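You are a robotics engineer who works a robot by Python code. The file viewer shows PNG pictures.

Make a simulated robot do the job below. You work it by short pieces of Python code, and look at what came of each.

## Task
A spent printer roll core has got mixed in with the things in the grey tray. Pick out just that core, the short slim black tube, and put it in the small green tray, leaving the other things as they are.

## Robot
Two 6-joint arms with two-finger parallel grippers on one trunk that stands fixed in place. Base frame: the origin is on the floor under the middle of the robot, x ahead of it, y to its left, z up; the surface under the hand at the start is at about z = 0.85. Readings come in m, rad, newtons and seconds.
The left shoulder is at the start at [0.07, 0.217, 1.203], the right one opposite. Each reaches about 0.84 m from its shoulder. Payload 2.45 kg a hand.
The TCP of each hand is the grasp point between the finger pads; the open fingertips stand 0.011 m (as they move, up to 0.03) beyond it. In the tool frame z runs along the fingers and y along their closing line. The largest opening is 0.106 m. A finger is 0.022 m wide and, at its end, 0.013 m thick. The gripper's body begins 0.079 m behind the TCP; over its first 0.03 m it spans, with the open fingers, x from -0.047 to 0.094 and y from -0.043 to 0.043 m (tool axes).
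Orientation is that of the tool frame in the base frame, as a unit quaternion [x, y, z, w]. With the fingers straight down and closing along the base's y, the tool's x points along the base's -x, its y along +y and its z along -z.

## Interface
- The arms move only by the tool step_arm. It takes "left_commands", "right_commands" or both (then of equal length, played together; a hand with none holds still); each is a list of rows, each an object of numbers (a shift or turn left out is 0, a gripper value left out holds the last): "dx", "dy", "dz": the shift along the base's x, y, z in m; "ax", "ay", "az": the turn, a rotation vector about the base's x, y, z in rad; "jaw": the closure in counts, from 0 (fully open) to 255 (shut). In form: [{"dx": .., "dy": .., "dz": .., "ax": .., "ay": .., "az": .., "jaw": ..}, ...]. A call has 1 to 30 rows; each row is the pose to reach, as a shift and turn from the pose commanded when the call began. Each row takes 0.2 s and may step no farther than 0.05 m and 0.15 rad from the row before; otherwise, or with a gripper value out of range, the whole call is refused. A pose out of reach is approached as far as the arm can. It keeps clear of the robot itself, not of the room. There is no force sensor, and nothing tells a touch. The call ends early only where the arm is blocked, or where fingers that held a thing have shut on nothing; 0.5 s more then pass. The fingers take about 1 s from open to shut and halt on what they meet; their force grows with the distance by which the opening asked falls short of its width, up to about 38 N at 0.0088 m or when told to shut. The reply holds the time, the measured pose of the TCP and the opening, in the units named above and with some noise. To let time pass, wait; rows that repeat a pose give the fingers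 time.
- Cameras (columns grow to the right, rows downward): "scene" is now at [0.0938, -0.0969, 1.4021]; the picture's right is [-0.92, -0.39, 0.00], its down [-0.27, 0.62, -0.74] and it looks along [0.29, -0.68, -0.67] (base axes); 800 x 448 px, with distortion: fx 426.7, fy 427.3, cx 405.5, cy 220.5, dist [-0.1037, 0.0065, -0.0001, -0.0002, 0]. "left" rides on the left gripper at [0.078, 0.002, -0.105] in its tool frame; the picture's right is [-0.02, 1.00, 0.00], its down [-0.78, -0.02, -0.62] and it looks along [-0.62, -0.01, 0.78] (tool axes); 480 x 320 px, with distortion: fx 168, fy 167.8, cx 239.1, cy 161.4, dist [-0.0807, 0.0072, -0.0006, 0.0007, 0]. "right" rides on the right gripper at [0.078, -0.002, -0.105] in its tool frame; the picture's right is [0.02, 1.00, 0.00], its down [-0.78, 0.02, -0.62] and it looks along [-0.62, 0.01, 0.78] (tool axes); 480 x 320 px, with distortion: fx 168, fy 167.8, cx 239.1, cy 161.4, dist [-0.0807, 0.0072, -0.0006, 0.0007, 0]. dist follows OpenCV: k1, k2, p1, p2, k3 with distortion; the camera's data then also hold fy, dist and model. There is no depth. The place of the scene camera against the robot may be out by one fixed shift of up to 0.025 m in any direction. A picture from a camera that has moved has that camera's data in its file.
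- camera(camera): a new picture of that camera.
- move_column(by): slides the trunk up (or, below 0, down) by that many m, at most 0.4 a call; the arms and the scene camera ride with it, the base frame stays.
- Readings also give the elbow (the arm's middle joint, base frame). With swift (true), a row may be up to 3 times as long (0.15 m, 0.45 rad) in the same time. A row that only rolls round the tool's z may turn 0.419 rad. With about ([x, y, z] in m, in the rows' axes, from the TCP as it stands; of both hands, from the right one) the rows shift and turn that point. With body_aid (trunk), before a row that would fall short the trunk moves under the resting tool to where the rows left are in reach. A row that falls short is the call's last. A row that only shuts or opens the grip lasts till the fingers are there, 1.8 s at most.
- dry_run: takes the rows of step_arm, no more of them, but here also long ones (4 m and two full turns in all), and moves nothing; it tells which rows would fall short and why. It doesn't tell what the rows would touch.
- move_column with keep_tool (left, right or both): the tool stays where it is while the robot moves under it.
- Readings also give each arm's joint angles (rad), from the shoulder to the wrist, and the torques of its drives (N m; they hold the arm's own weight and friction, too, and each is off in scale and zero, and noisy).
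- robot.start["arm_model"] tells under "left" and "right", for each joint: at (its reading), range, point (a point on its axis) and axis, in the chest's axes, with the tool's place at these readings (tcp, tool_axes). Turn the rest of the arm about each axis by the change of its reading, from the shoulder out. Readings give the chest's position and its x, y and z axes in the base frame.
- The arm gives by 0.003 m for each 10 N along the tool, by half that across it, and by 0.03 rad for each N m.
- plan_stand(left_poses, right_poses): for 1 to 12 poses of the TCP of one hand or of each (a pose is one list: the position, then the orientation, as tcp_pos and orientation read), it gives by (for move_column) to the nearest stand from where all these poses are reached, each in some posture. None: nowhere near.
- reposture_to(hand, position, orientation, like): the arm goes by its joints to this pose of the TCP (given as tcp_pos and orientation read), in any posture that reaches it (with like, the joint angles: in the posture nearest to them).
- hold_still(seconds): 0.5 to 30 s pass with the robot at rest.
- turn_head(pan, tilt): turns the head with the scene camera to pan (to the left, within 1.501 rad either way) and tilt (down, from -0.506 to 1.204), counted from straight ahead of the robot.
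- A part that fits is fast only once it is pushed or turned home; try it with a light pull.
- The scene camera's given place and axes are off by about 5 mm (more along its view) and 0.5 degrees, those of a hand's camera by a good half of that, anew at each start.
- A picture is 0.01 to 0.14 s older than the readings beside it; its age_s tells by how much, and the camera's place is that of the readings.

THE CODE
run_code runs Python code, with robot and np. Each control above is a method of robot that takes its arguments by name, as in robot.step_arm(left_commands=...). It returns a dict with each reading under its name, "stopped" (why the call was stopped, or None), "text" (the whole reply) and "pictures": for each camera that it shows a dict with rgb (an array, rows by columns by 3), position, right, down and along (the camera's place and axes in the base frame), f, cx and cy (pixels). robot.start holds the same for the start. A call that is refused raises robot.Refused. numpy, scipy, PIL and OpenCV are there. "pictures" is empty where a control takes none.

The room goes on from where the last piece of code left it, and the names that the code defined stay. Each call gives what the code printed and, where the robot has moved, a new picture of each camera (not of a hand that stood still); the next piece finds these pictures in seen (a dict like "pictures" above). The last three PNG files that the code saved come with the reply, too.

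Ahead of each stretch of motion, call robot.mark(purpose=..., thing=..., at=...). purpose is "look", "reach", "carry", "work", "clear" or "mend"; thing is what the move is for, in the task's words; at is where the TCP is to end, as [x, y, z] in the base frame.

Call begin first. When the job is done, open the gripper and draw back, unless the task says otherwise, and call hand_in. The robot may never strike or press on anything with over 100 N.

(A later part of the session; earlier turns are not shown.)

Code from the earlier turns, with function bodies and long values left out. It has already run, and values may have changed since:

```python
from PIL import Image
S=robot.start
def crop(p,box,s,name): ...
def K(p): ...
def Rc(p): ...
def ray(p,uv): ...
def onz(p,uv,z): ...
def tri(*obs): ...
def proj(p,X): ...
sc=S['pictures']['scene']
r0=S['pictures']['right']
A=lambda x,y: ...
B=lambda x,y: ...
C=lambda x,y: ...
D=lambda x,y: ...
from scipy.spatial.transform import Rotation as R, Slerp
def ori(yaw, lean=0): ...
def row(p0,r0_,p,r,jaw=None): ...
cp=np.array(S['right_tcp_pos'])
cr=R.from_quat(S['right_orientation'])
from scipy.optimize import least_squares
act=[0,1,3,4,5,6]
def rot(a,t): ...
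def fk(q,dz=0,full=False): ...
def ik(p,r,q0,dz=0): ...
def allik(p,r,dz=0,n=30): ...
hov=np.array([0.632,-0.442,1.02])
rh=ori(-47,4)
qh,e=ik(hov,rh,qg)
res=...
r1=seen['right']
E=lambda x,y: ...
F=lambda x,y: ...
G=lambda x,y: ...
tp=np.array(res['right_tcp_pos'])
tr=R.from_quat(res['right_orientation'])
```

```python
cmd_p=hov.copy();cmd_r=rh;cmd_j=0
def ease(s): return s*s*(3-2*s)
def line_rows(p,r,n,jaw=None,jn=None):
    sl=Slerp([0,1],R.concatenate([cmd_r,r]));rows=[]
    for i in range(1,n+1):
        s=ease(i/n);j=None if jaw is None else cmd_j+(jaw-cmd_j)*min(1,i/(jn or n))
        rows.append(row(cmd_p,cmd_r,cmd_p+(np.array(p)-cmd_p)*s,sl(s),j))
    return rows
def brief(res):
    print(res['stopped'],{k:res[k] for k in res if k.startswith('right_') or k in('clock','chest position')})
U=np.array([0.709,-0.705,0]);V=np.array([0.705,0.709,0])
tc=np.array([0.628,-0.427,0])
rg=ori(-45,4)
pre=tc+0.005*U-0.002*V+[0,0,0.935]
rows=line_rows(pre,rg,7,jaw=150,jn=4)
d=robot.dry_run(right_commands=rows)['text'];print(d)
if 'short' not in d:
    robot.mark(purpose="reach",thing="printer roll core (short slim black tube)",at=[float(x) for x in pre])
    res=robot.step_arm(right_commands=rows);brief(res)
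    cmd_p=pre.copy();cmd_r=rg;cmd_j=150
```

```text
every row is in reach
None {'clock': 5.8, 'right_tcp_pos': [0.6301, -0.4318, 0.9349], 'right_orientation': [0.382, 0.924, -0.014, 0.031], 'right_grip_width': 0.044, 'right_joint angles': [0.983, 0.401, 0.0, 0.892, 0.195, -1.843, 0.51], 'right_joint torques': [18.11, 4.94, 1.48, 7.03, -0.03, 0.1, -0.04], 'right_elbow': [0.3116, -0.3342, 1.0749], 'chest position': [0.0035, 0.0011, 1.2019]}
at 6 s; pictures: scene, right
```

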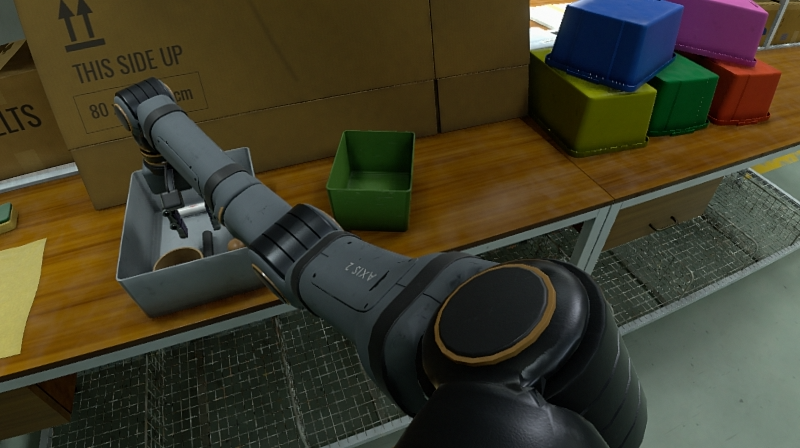

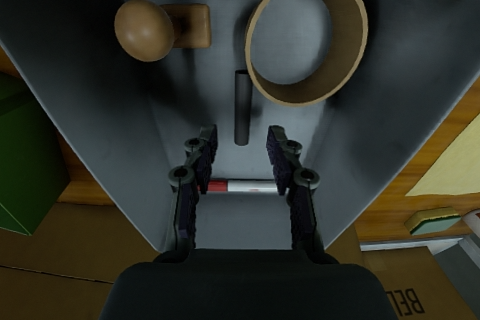

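```python
r2=seen['right'];s2=seen['scene'];res2=res
def cropg(p,box,s,name,g=0.6):
    a=(255*(p['rgb']/255.)**g).astype(np.uint8);im=Image.fromarray(a).crop(box); im.resize((im.width*s,im.height*s),Image.BICUBIC).save(name)
cropg(r2,(180,60,310,200),8,'a.png')
cropg(s2,(140,170,260,280),8,'b.png')
cropg(r1,(140,110,340,220),6,'c.png')
print({a:b for a,b in r2.items() if a!='rgb'})
```

```text
{'position': array([ 0.5676, -0.3739,  1.0348]), 'right': array([ 0.691 ,  0.7228, -0.0048]), 'down': array([ 0.5372, -0.5092,  0.6724]), 'along': array([ 0.4836, -0.4672, -0.7401]), 'f': 168.0, 'cx': 239.1, 'cy': 161.4, 'fy': 167.8, 'dist': array([-0.0807,  0.0072, -0.0006,  0.0007,  0.    ]), 'model': 'radial', 'age_s': 0.112}
at 6 s; pictures: a.png, b.png, c.png
```

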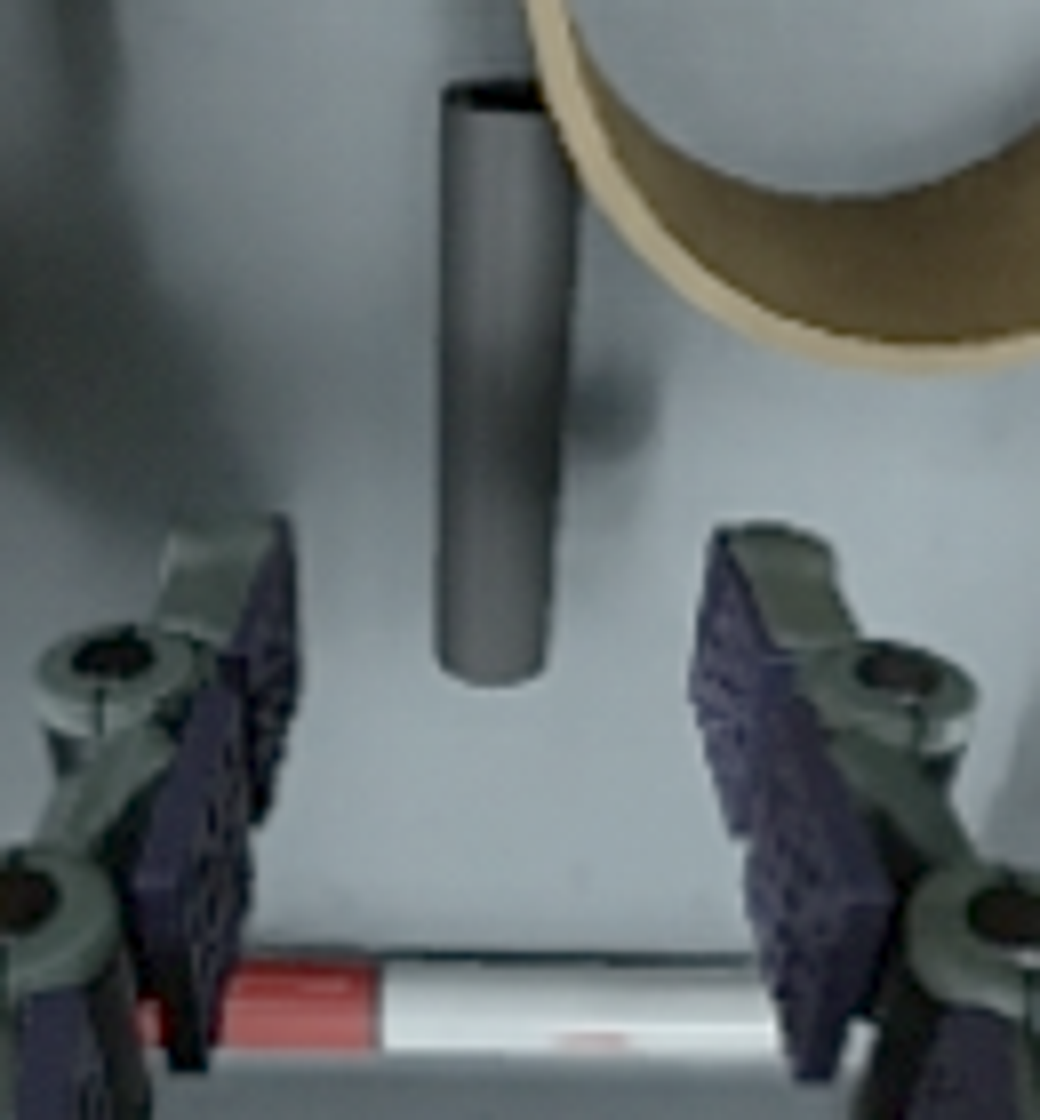

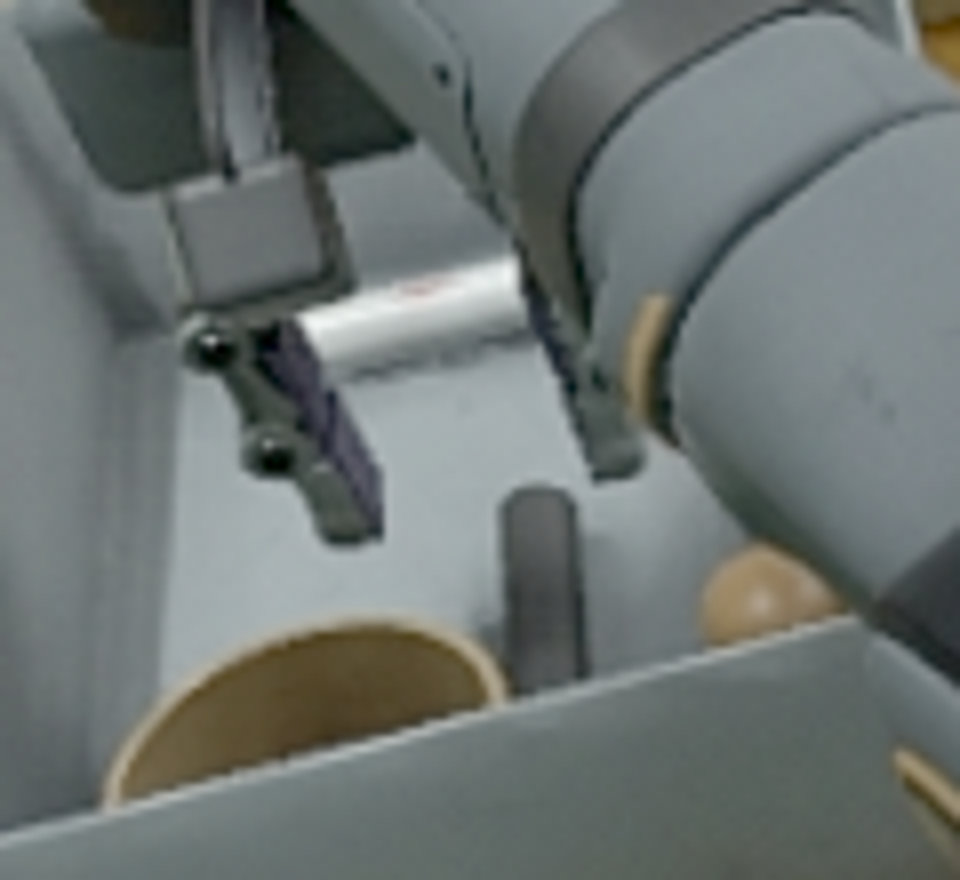

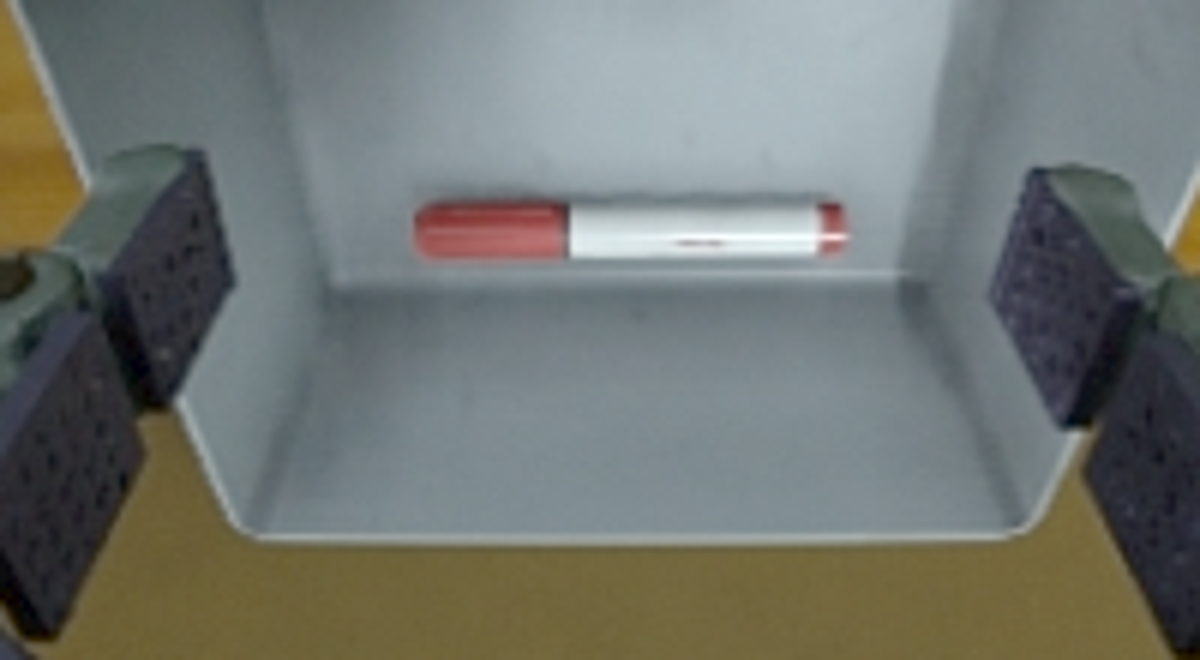

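```python
H=lambda x,y:(180+x/8-.5,60+y/8-.5)
I_=lambda x,y:(140+x/8-.5,170+y/8-.5)
trs={'r0':(cp,cr,r0),'r1':(tp,tr,r1),'r2':(np.array(res2['right_tcp_pos']),R.from_quat(res2['right_orientation']),r2)}
scs={'sc':sc,'s2':s2}
def adj(p,dt,dr):
    q=dict(p);q['position']=p['position']+dt;r=R.from_rotvec(dr)
    for k in('right','down','along'):q[k]=r.apply(p[k])
    return q
def cams(x):
    c={k:adj(p,r.apply(x[0:3]),r.apply(x[3:6])) for k,(t,r,p) in trs.items()}
    c.update({k:adj(p,x[6:9],x[9:12]) for k,p in scs.items()});return c
obs={'tube far':{'r0':G(230,548),'r1':E(444,770),'r2':H(492,652),'s2':I_(539,512)},
'tube near':{'r0':G(570,305),'r1':E(447,302),'r2':H(514,96)},
'marker mid':{'r0':B(299,531),'r1':F(569,232),'r2':H(380,1005),'sc':A(570,371)},
'rim FL':{'sc':A(165,215),'r0':B(410,803),'r1':F(1025,532)},'rim FR':{'sc':A(738,90),'r0':B(88,597),'r1':F(247,530)},'rim NR':{'sc':A(835,562),'r0':B(612,198)},
'knob':{'sc':A(685,588),'r0':G(572,165),'r1':(183.5,16),'r2':(143.5,30)},
'g FL':{'sc':C(265,125),'r0':D(398,725),'r1':(72,191)},'g FR':{'sc':C(685,135),'r0':D(120,360)},'g NR':{'sc':C(662,490),'r0':D(648,92)},'g NL':{'sc':C(157,472),'r0':D(868,562)},'g floor':{'sc':C(305,370),'r0':D(505,580)}}
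names=list(obs)
c0=cams(np.zeros(12))
X0=np.array([tri(*[(c0[k],uv) for k,uv in obs[n].items()])[0] for n in names])
def resid(x):
    c=cams(x);zt=x[12];X=x[13:].reshape(-1,3);r=[]
    for n,P in zip(names,X):
        for k,uv in obs[n].items(): r+=list((proj(c[k],P)[0]-uv)/0.7)
    def T(k,v): return trs[k][0]+trs[k][1].apply(v)
    for uv,v in [(F(203,150),[.011,-.053,.011]),(F(236,283),[-.011,-.053,.011]),(F(1033,168),[.011,.053,.011]),(F(990,298),[-.011,.053,.011])]:
        r+=list((proj(c['r1'],T('r1',v))[0]-uv)/0.8)
    for uv,v in [(H(287,515),[.011,-.022,zt]),(H(303,680),[-.011,-.022,zt]),(H(714,528),[.011,.022,zt]),(H(689,690),[-.011,.022,zt])]:
        r+=list((proj(c['r2'],T('r2',v))[0]-uv)/0.8)
    for uv,v in [(I_(595,480),[.011,-.022,zt]),(I_(382,540),[.011,.022,zt])]:
        r+=list((proj(c['s2'],T('r2',v))[0]-uv)/0.8)
    r+=list(x[0:3]/0.003)+list(x[3:6]/0.005)+list(x[6:9]/0.015)+list(x[9:12]/0.009)
    return np.array(r)
sol=least_squares(resid,np.r_[np.zeros(12),0.025,X0.ravel()],x_scale=0.01,diff_step=None)
xb=sol.x;sd=np.sqrt(np.diag(np.linalg.inv(sol.jac.T@sol.jac)))
print('rms',np.sqrt(np.mean(sol.fun**2)),xb[:13],sd[:13])
XP=dict(zip(names,xb[13:].reshape(-1,3)))
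for n,s_ in zip(names,sd[13:].reshape(-1,3)):print(n,XP[n],s_)
print(np.linalg.norm(XP['tube far']-XP['tube near']),(XP['tube far']+XP['tube near'])/2)
c=cams(xb)
for z in (0.858,0.862,0.866):
    a=onz(c['r2'],H(492,652),z);b=onz(c['r2'],H(514,96),z)
    print(z,(a+b)/2,np.linalg.norm(a-b),np.degrees(np.arctan2(*(a-b)[[1,0]])),np.linalg.norm(onz(c['r2'],H(440,370),z)-onz(c['r2'],H(568,372),z)))
```

```text
rms 0.5677287589210174 [-0.0043 -0.0004  0.0051  0.005  -0.003   0.0018  0.0041  0.0038  0.0029
  0.0023  0.0004 -0.0005  0.0292] [0.0005 0.0005 0.0007 0.0029 0.0023 0.0028 0.0036 0.004  0.0049 0.0058
 0.0055 0.0047 0.0009]
tube far [ 0.6589 -0.4608  0.86  ] [0.0015 0.0013 0.0027]
tube near [ 0.602  -0.4038  0.8604] [0.0009 0.0008 0.0042]
marker mid [ 0.7024 -0.5312  0.8651] [0.0021 0.0021 0.0028]
rim FL [ 0.8227 -0.4699  0.9506] [0.0055 0.0023 0.0038]
rim FR [ 0.666  -0.6226  0.951 ] [0.0017 0.0023 0.0021]
rim NR [ 0.4656 -0.4217  0.9531] [0.0019 0.0014 0.0027]
knob [ 0.5349 -0.4204  0.9149] [0.0006 0.0006 0.0014]
g FL [ 0.5156 -0.7487  0.9539] [0.0013 0.0019 0.0017]
g FR [ 0.3811 -0.7972  0.9548] [0.0025 0.0056 0.0058]
g NR [ 0.3147 -0.6197  0.952 ] [0.0014 0.0021 0.0038]
g NL [ 0.4501 -0.5695  0.9529] [0.0021 0.0021 0.0033]
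g floor [ 0.5027 -0.7387  0.8612] [0.0036 0.0047 0.0057]
0.08045785536330635 [ 0.6304 -0.4323  0.8602]
0.858 [ 0.6311 -0.4332  0.858 ] 0.08072048220097033 -45.25176433303895 0.017150577978175187
0.862 [ 0.6297 -0.4319  0.862 ] 0.07884297452334395 -45.2517643330389 0.016751666314719183
0.866 [ 0.6283 -0.4306  0.866 ] 0.07696546684571752 -45.25176433303893 0.016352754651263256
at 6 s; pictures: none, as the robot has not moved
```

```python
gp=np.array([0.6302,-0.4322,0.8855])+0.003*U
rows=line_rows(gp,rg,5)
rows.append(dict(rows[-1],jaw=150))
rows.append(dict(rows[-1],jaw=228))
d=robot.dry_run(right_commands=rows)['text'];print(d)
if 'short' not in d:
    robot.mark(purpose="reach",thing="printer roll core (short slim black tube)",at=[float(x) for x in gp])
    res=robot.step_arm(right_commands=rows);brief(res)
    cmd_p=gp.copy();cmd_j=228
```

```text
every row is in reach
None {'clock': 7.8, 'right_tcp_pos': [0.6323, -0.4338, 0.8856], 'right_orientation': [0.382, 0.924, -0.014, 0.031], 'right_grip_width': 0.0178, 'right_joint angles': [0.953, 0.391, 0.0, 0.791, 0.192, -1.714, 0.501], 'right_joint torques': [18.45, 5.46, 1.43, 7.78, 0.03, 0.05, -0.01], 'right_elbow': [0.3101, -0.3303, 1.0671], 'chest position': [0.0035, 0.001, 1.2019]}
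at 8 s; pictures: scene, right
```

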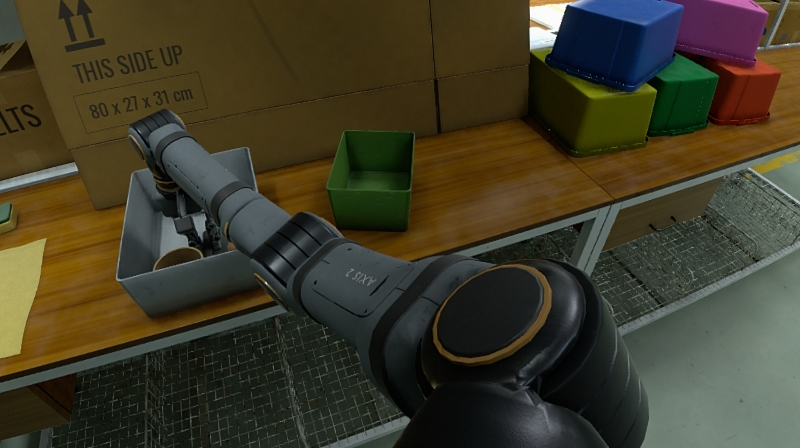

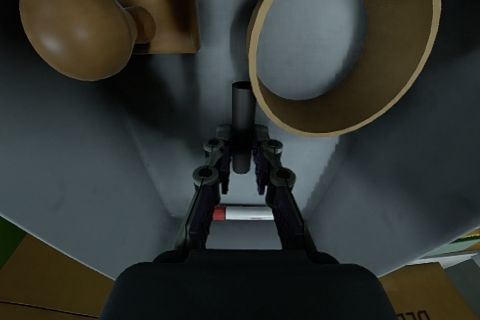

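```python
r3=seen['right'];res3=res
from scipy.interpolate import PchipInterpolator
gc=np.mean([XP[k] for k in('g FL','g FR','g NR','g NL')],0);Ug=np.array([np.cos(np.radians(-69.7)),np.sin(np.radians(-69.7)),0])
over=gc+0.02*Ug;over[2]=0.975
W=np.array([[*gp,-45,4],[0.636,-0.441,0.935,-45,4],[0.633,-0.452,0.995,-46,4],[0.600,-0.515,1.017,-51,4],[0.550,-0.590,1.018,-58,4],[0.487,-0.658,1.017,-65,4],[0.435,-0.695,1.003,-69,4],[*over,-69.7,4]])
L=np.r_[0,np.cumsum(np.linalg.norm(np.diff(W[:,:3],axis=0),axis=1))];sp=PchipInterpolator(L/L[-1],W)
n=19;v=np.minimum(1,np.minimum(np.arange(1,n+1)/4,np.arange(n,0,-1)/4));ss=np.cumsum(v)/v.sum()
rows=[];q=np.array(res['right_joint angles'])
for s in ss:
    w=sp(s);rows.append(row(cmd_p,cmd_r,w[:3],ori(w[3],w[4])));q,e=ik(w[:3],ori(w[3],w[4]),q);print(w,q[act],round(e,4))
print(robot.dry_run(right_commands=rows)['text'])
cropg(r3,(180,60,310,200),7,'a.png')
```

```text
[  0.6332  -0.4352   0.8927 -45.       4.    ] [ 0.9763  0.3858  0.766   0.1827 -1.7112  0.4992] 0.0
[  0.6347  -0.437    0.9071 -45.       4.    ] [ 1.0011  0.3895  0.7669  0.1778 -1.7363  0.4944] 0.0
[  0.6359  -0.44     0.9286 -45.       4.    ] [ 1.037   0.396   0.7698  0.1709 -1.7743  0.4865] 0.0
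[  0.6355  -0.4442   0.96   -45.1741   4.    ] [ 1.085   0.4061  0.7816  0.1619 -1.833   0.4784] 0.0
[  0.6338  -0.4495   0.9893 -45.7639   4.    ] [ 1.1348  0.4169  0.7838  0.1505 -1.8839  0.474 ] 0.0
[  0.6282  -0.4628   1.0037 -46.8674   4.    ] [ 1.1585  0.4425  0.7802  0.1529 -1.9061  0.4694] 0.0
[  0.6139  -0.4902   1.0134 -48.9894   4.    ] [ 1.1598  0.5001  0.7912  0.1769 -1.926   0.4645] 0.0
[  0.5983  -0.5179   1.0171 -51.252    4.    ] [ 1.1504  0.5598  0.7979  0.206  -1.9331  0.4624] 0.0
[  0.5832  -0.5426   1.0176 -53.4606   4.    ] [ 1.1366  0.6142  0.8005  0.235  -1.9328  0.464 ] 0.0
[  0.5669  -0.567    1.0179 -55.7671   4.    ] [ 1.122   0.6695  0.8001  0.2651 -1.9302  0.4667] 0.0
[  0.5496  -0.5905   1.018  -58.0466   4.    ] [ 1.1044  0.7249  0.8001  0.2978 -1.927   0.4701] 0.0
[  0.5311  -0.6131   1.0179 -60.3108   4.    ] [ 1.0828  0.7814  0.8009  0.3342 -1.923   0.4745] 0.0
[  0.5114  -0.6348   1.0176 -62.5606   4.    ] [ 1.0563  0.8396  0.8026  0.3755 -1.918   0.4801] 0.0
[  0.4905  -0.6549   1.0171 -64.6719   4.    ] [ 1.0201  0.8998  0.8103  0.4263 -1.9133  0.4883] 0.0
[  0.4667  -0.6738   1.0145 -66.7152   4.    ] [ 0.9546  0.9715  0.8347  0.5069 -1.9061  0.5066] 0.0
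[  0.4424  -0.6903   1.0072 -68.5201   4.    ] [ 0.8564  1.0499  0.8657  0.618  -1.8834  0.5352] 0.0
[  0.4303  -0.698    0.9972 -69.2851   4.    ] [ 0.7808  1.0923  0.8814  0.6942 -1.8533  0.5548] 0.0
[  0.4245  -0.7014   0.983  -69.6054   4.    ] [ 0.7157  1.113   0.8888  0.7492 -1.8159  0.5699] 0.0
[  0.4223  -0.7025   0.975  -69.7      4.    ] [ 0.6833  1.1204  0.8913  0.7743 -1.7951  0.5767] 0.0
every row is in reach
at 8 s; pictures: scene, a.png
```

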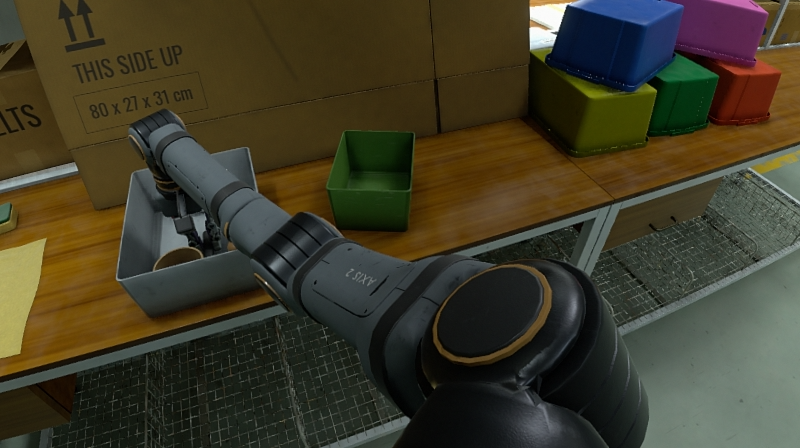

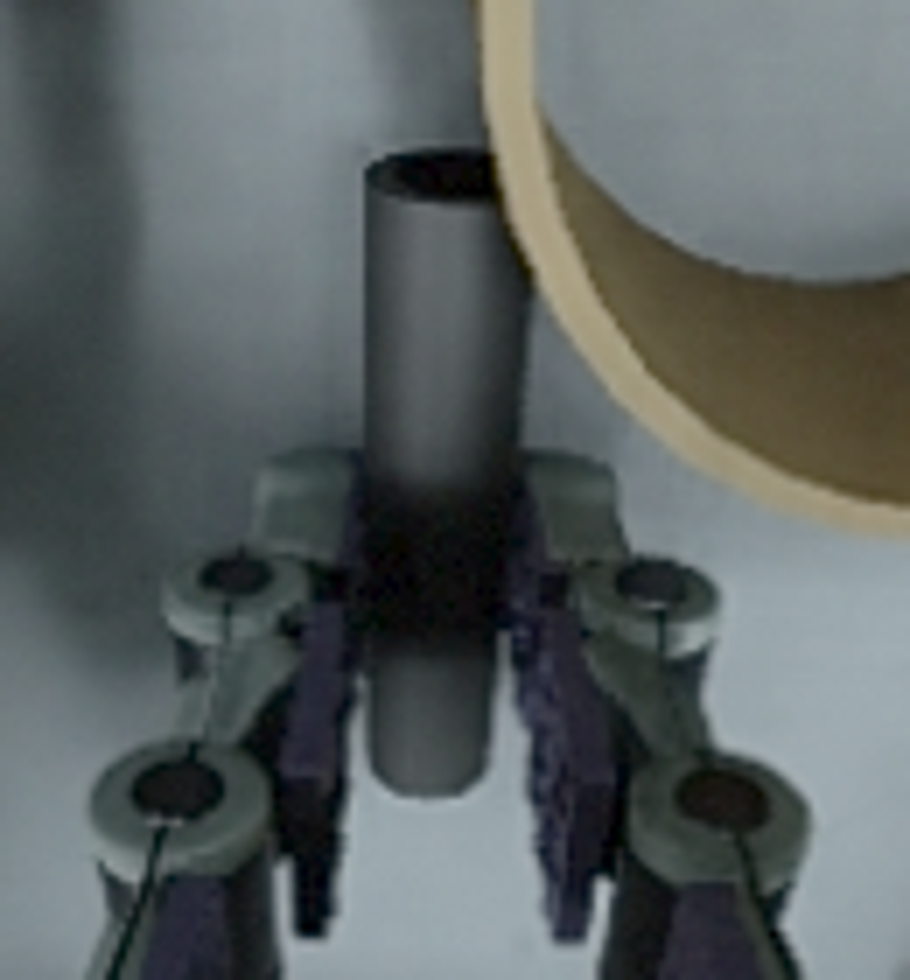

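```python
robot.mark(purpose="carry",thing="printer roll core to the small green tray",at=[float(x) for x in over])
res=robot.step_arm(right_commands=rows);brief(res)
cmd_p=over.copy();cmd_r=ori(-69.7,4)
```

```text
None {'clock': 12.6, 'right_tcp_pos': [0.4205, -0.7035, 0.9746], 'right_orientation': [0.569, 0.822, -0.02, 0.026], 'right_grip_width': 0.0178, 'right_joint angles': [0.67, 1.131, 0.0, 0.901, 0.791, -1.798, 0.576], 'right_joint torques': [10.99, 17.44, 1.02, 5.5, -0.05, -0.06, 0.01], 'right_elbow': [0.1698, -0.4849, 1.1231], 'chest position': [0.0033, -0.0012, 1.2018]}
at 13 s; pictures: scene, right
```

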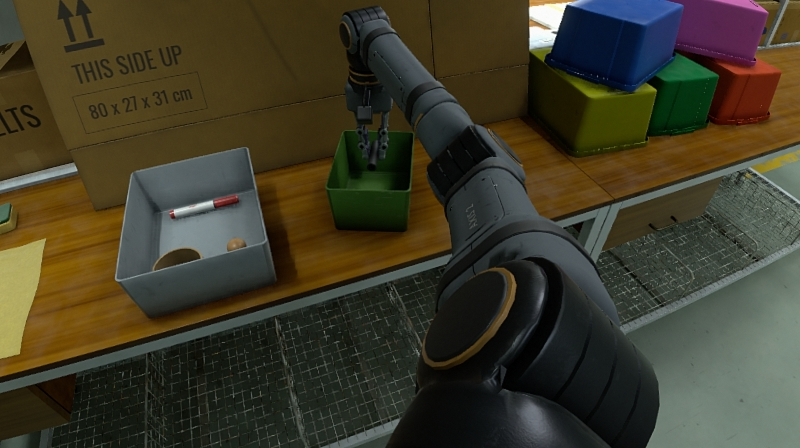

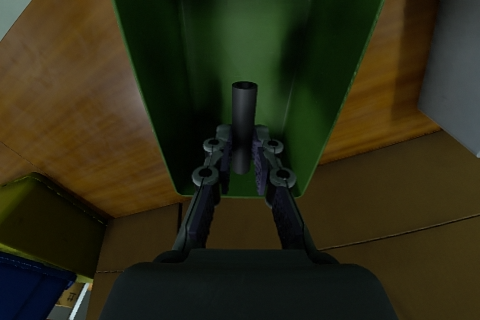

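```python
r4=seen['right'];t4=np.array(res['right_tcp_pos']);o4=R.from_quat(res['right_orientation'])
c4=adj(r4,o4.apply(xb[:3]),o4.apply(xb[3:6]));Vg=np.cross([0,0,1],Ug)
for uv in [(114,0),(150,125),(178,194),(303,196),(345,100),(384,0),(243,197)]:
    p=onz(c4,uv,0.953)-t4;print(uv,round(p@Ug,4),round(p@Vg,4))
print('near rim',(XP['g NR']-t4)@Ug,(XP['g NL']-t4)@Ug)
cropg(r4,(100,0,400,220),4,'a.png',0.5)
cropg(seen['scene'],(300,60,440,240),5,'b.png',0.6)
```

```text
(114, 0) -0.0896 -0.0708
(150, 125) -0.0111 -0.0733
(178, 194) 0.0805 -0.0707
(303, 196) 0.0791 0.0757
(345, 100) -0.0362 0.0746
(384, 0) -0.0937 0.0745
(243, 197) 0.0828 0.0054
near rim -0.11528608255249112 -0.11539880131953964
at 13 s; pictures: a.png, b.png
```

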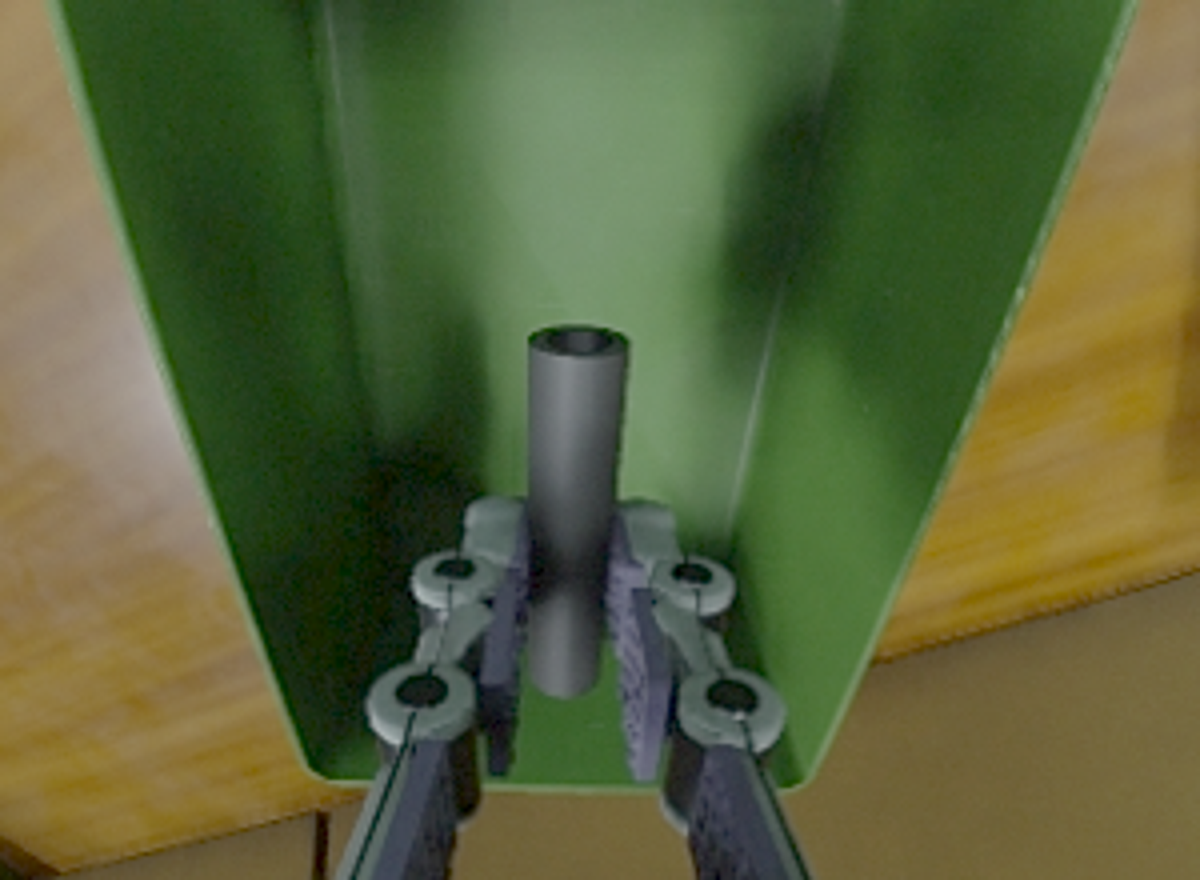

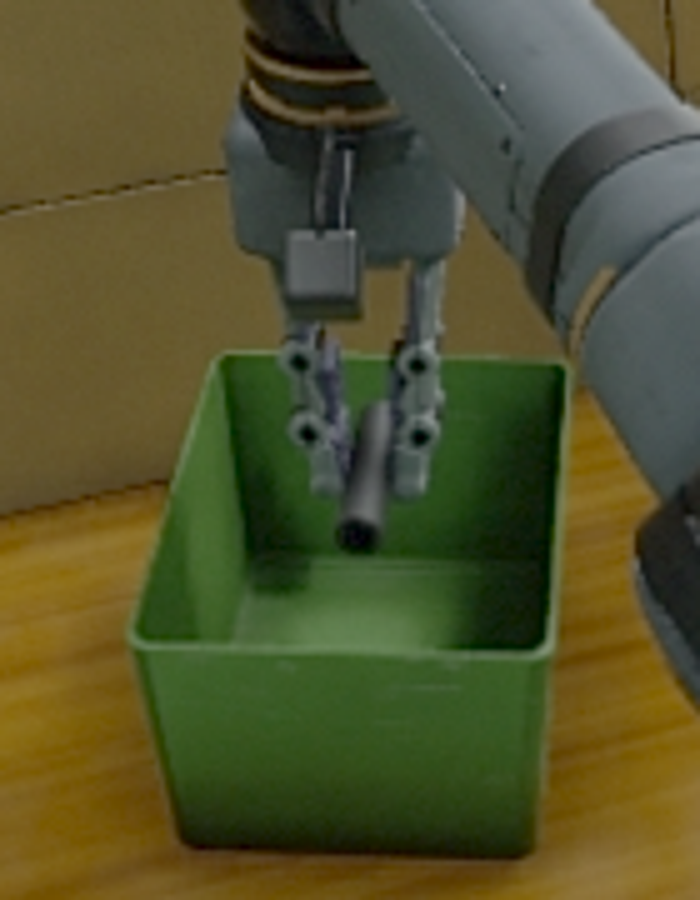

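```python
pl=over+0.002*Vg;pl[2]=0.8865
rows=line_rows(pl,cmd_r,7)
d=robot.dry_run(right_commands=rows)['text'];print(d)
if 'short' not in d:
    robot.mark(purpose="carry",thing="printer roll core into the small green tray",at=[float(x) for x in pl])
    res=robot.step_arm(right_commands=rows);brief(res);cmd_p=pl.copy()
```

```text
every row is in reach
None {'clock': 14.5, 'right_tcp_pos': [0.4233, -0.7009, 0.8863], 'right_orientation': [0.569, 0.822, -0.02, 0.026], 'right_grip_width': 0.0178, 'right_joint angles': [0.543, 1.059, 0.0, 0.826, 0.81, -1.609, 0.572], 'right_joint torques': [10.48, 18.84, 1.39, 5.14, -0.04, 0.12, -0.06], 'right_elbow': [0.1708, -0.4778, 1.095], 'chest position': [0.0033, -0.0011, 1.2018]}
at 14 s; pictures: scene, right
```

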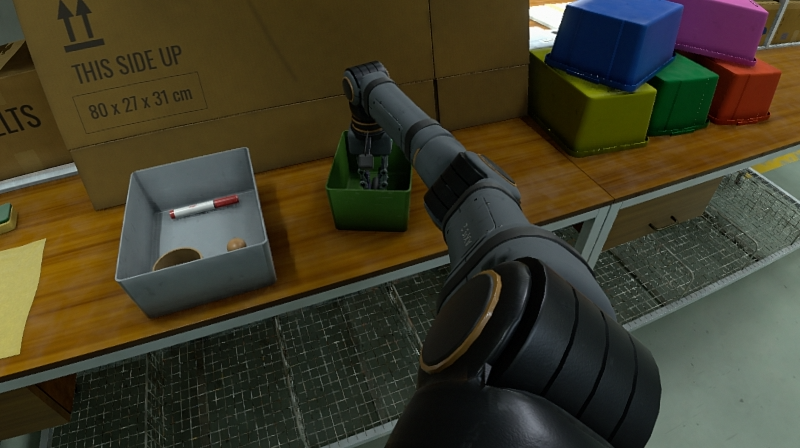

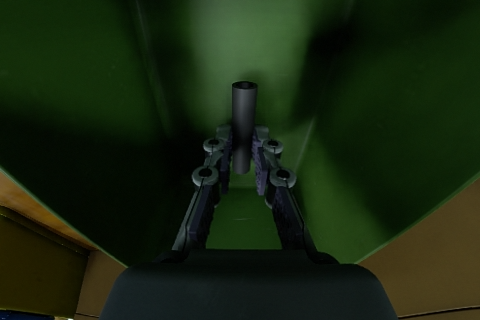

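```python
up=pl.copy();up[2]=1.07
first=row(cmd_p,cmd_r,cmd_p,cmd_r,160)
cmd_j=160
rows=line_rows(up,ori(-69.7,10),10,jaw=160)
for r_ in rows:
    z=cmd_p[2]+r_['dz']
    if z>1.0: r_['jaw']=int(max(0,160*(1-(z-1.0)/0.055)))
rows=[first]+rows
d=robot.dry_run(right_commands=rows)['text'];print(d)
if 'short' not in d:
    robot.mark(purpose="clear",thing="printer roll core in the small green tray",at=[float(x) for x in up])
    res=robot.step_arm(right_commands=rows);brief(res);cmd_p=up.copy();cmd_r=ori(-69.7,10);cmd_j=0
```

```text
every row is in reach
None {'clock': 17.6, 'right_tcp_pos': [0.4236, -0.7025, 1.07], 'right_orientation': [0.57, 0.817, -0.049, 0.069], 'right_grip_width': 0.1057, 'right_joint angles': [0.827, 1.166, 0.0, 1.028, 0.689, -1.944, 0.595], 'right_joint torques': [10.66, 15.67, 1.55, 5.8, 0.02, 0.05, 0.06], 'right_elbow': [0.1751, -0.4896, 1.1475], 'chest position': [0.0034, -0.0011, 1.2018]}
at 18 s; pictures: scene, right
```

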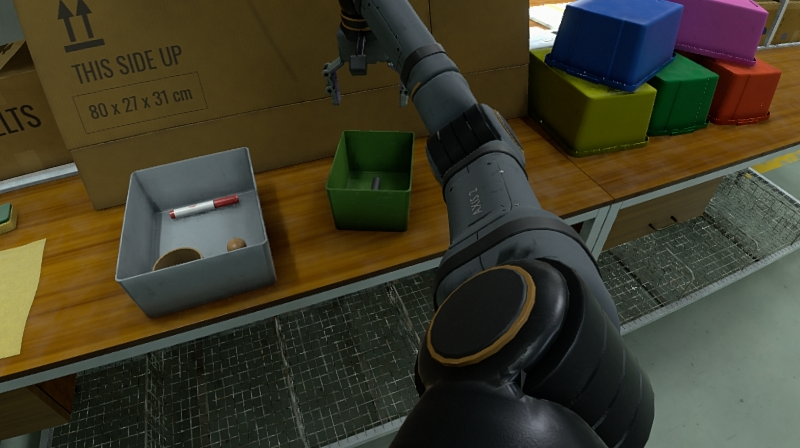

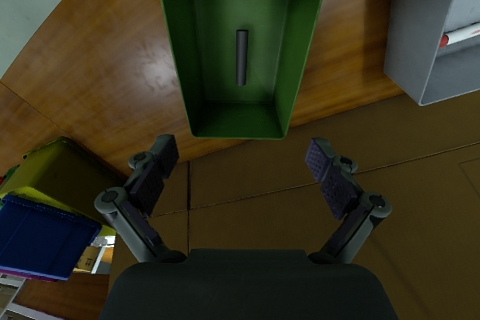

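```python
a=sc['rgb'][120:330,100:430];b=seen['scene']['rgb'][120:330,100:430]
Image.fromarray(np.vstack([a,b])).resize((990,1260),Image.BICUBIC).save('a.png')
```

```text
at 18 s; pictures: a.png
```

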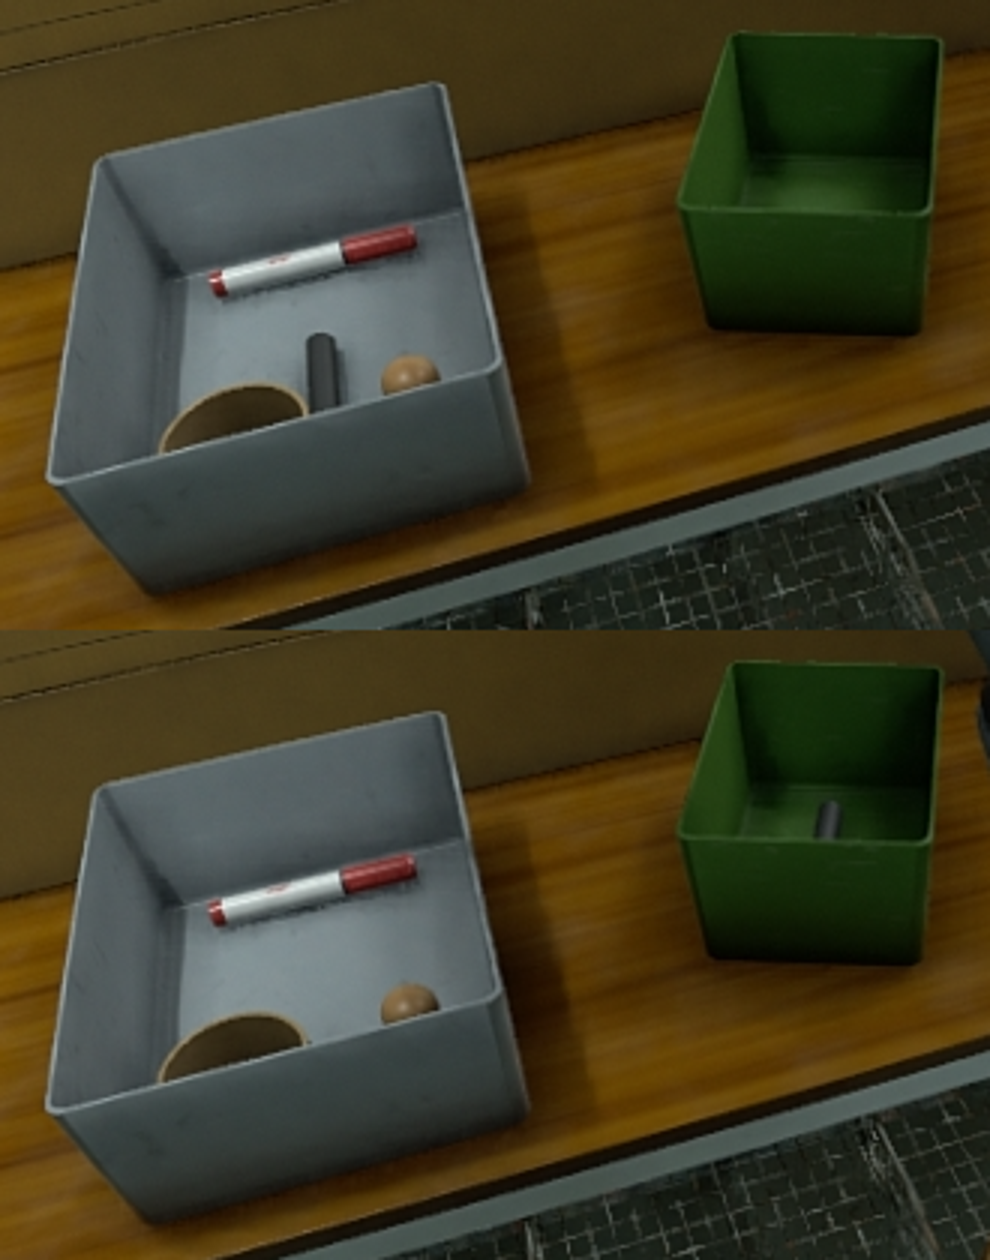

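Request:
hand_in()

```text
Handed in.
```

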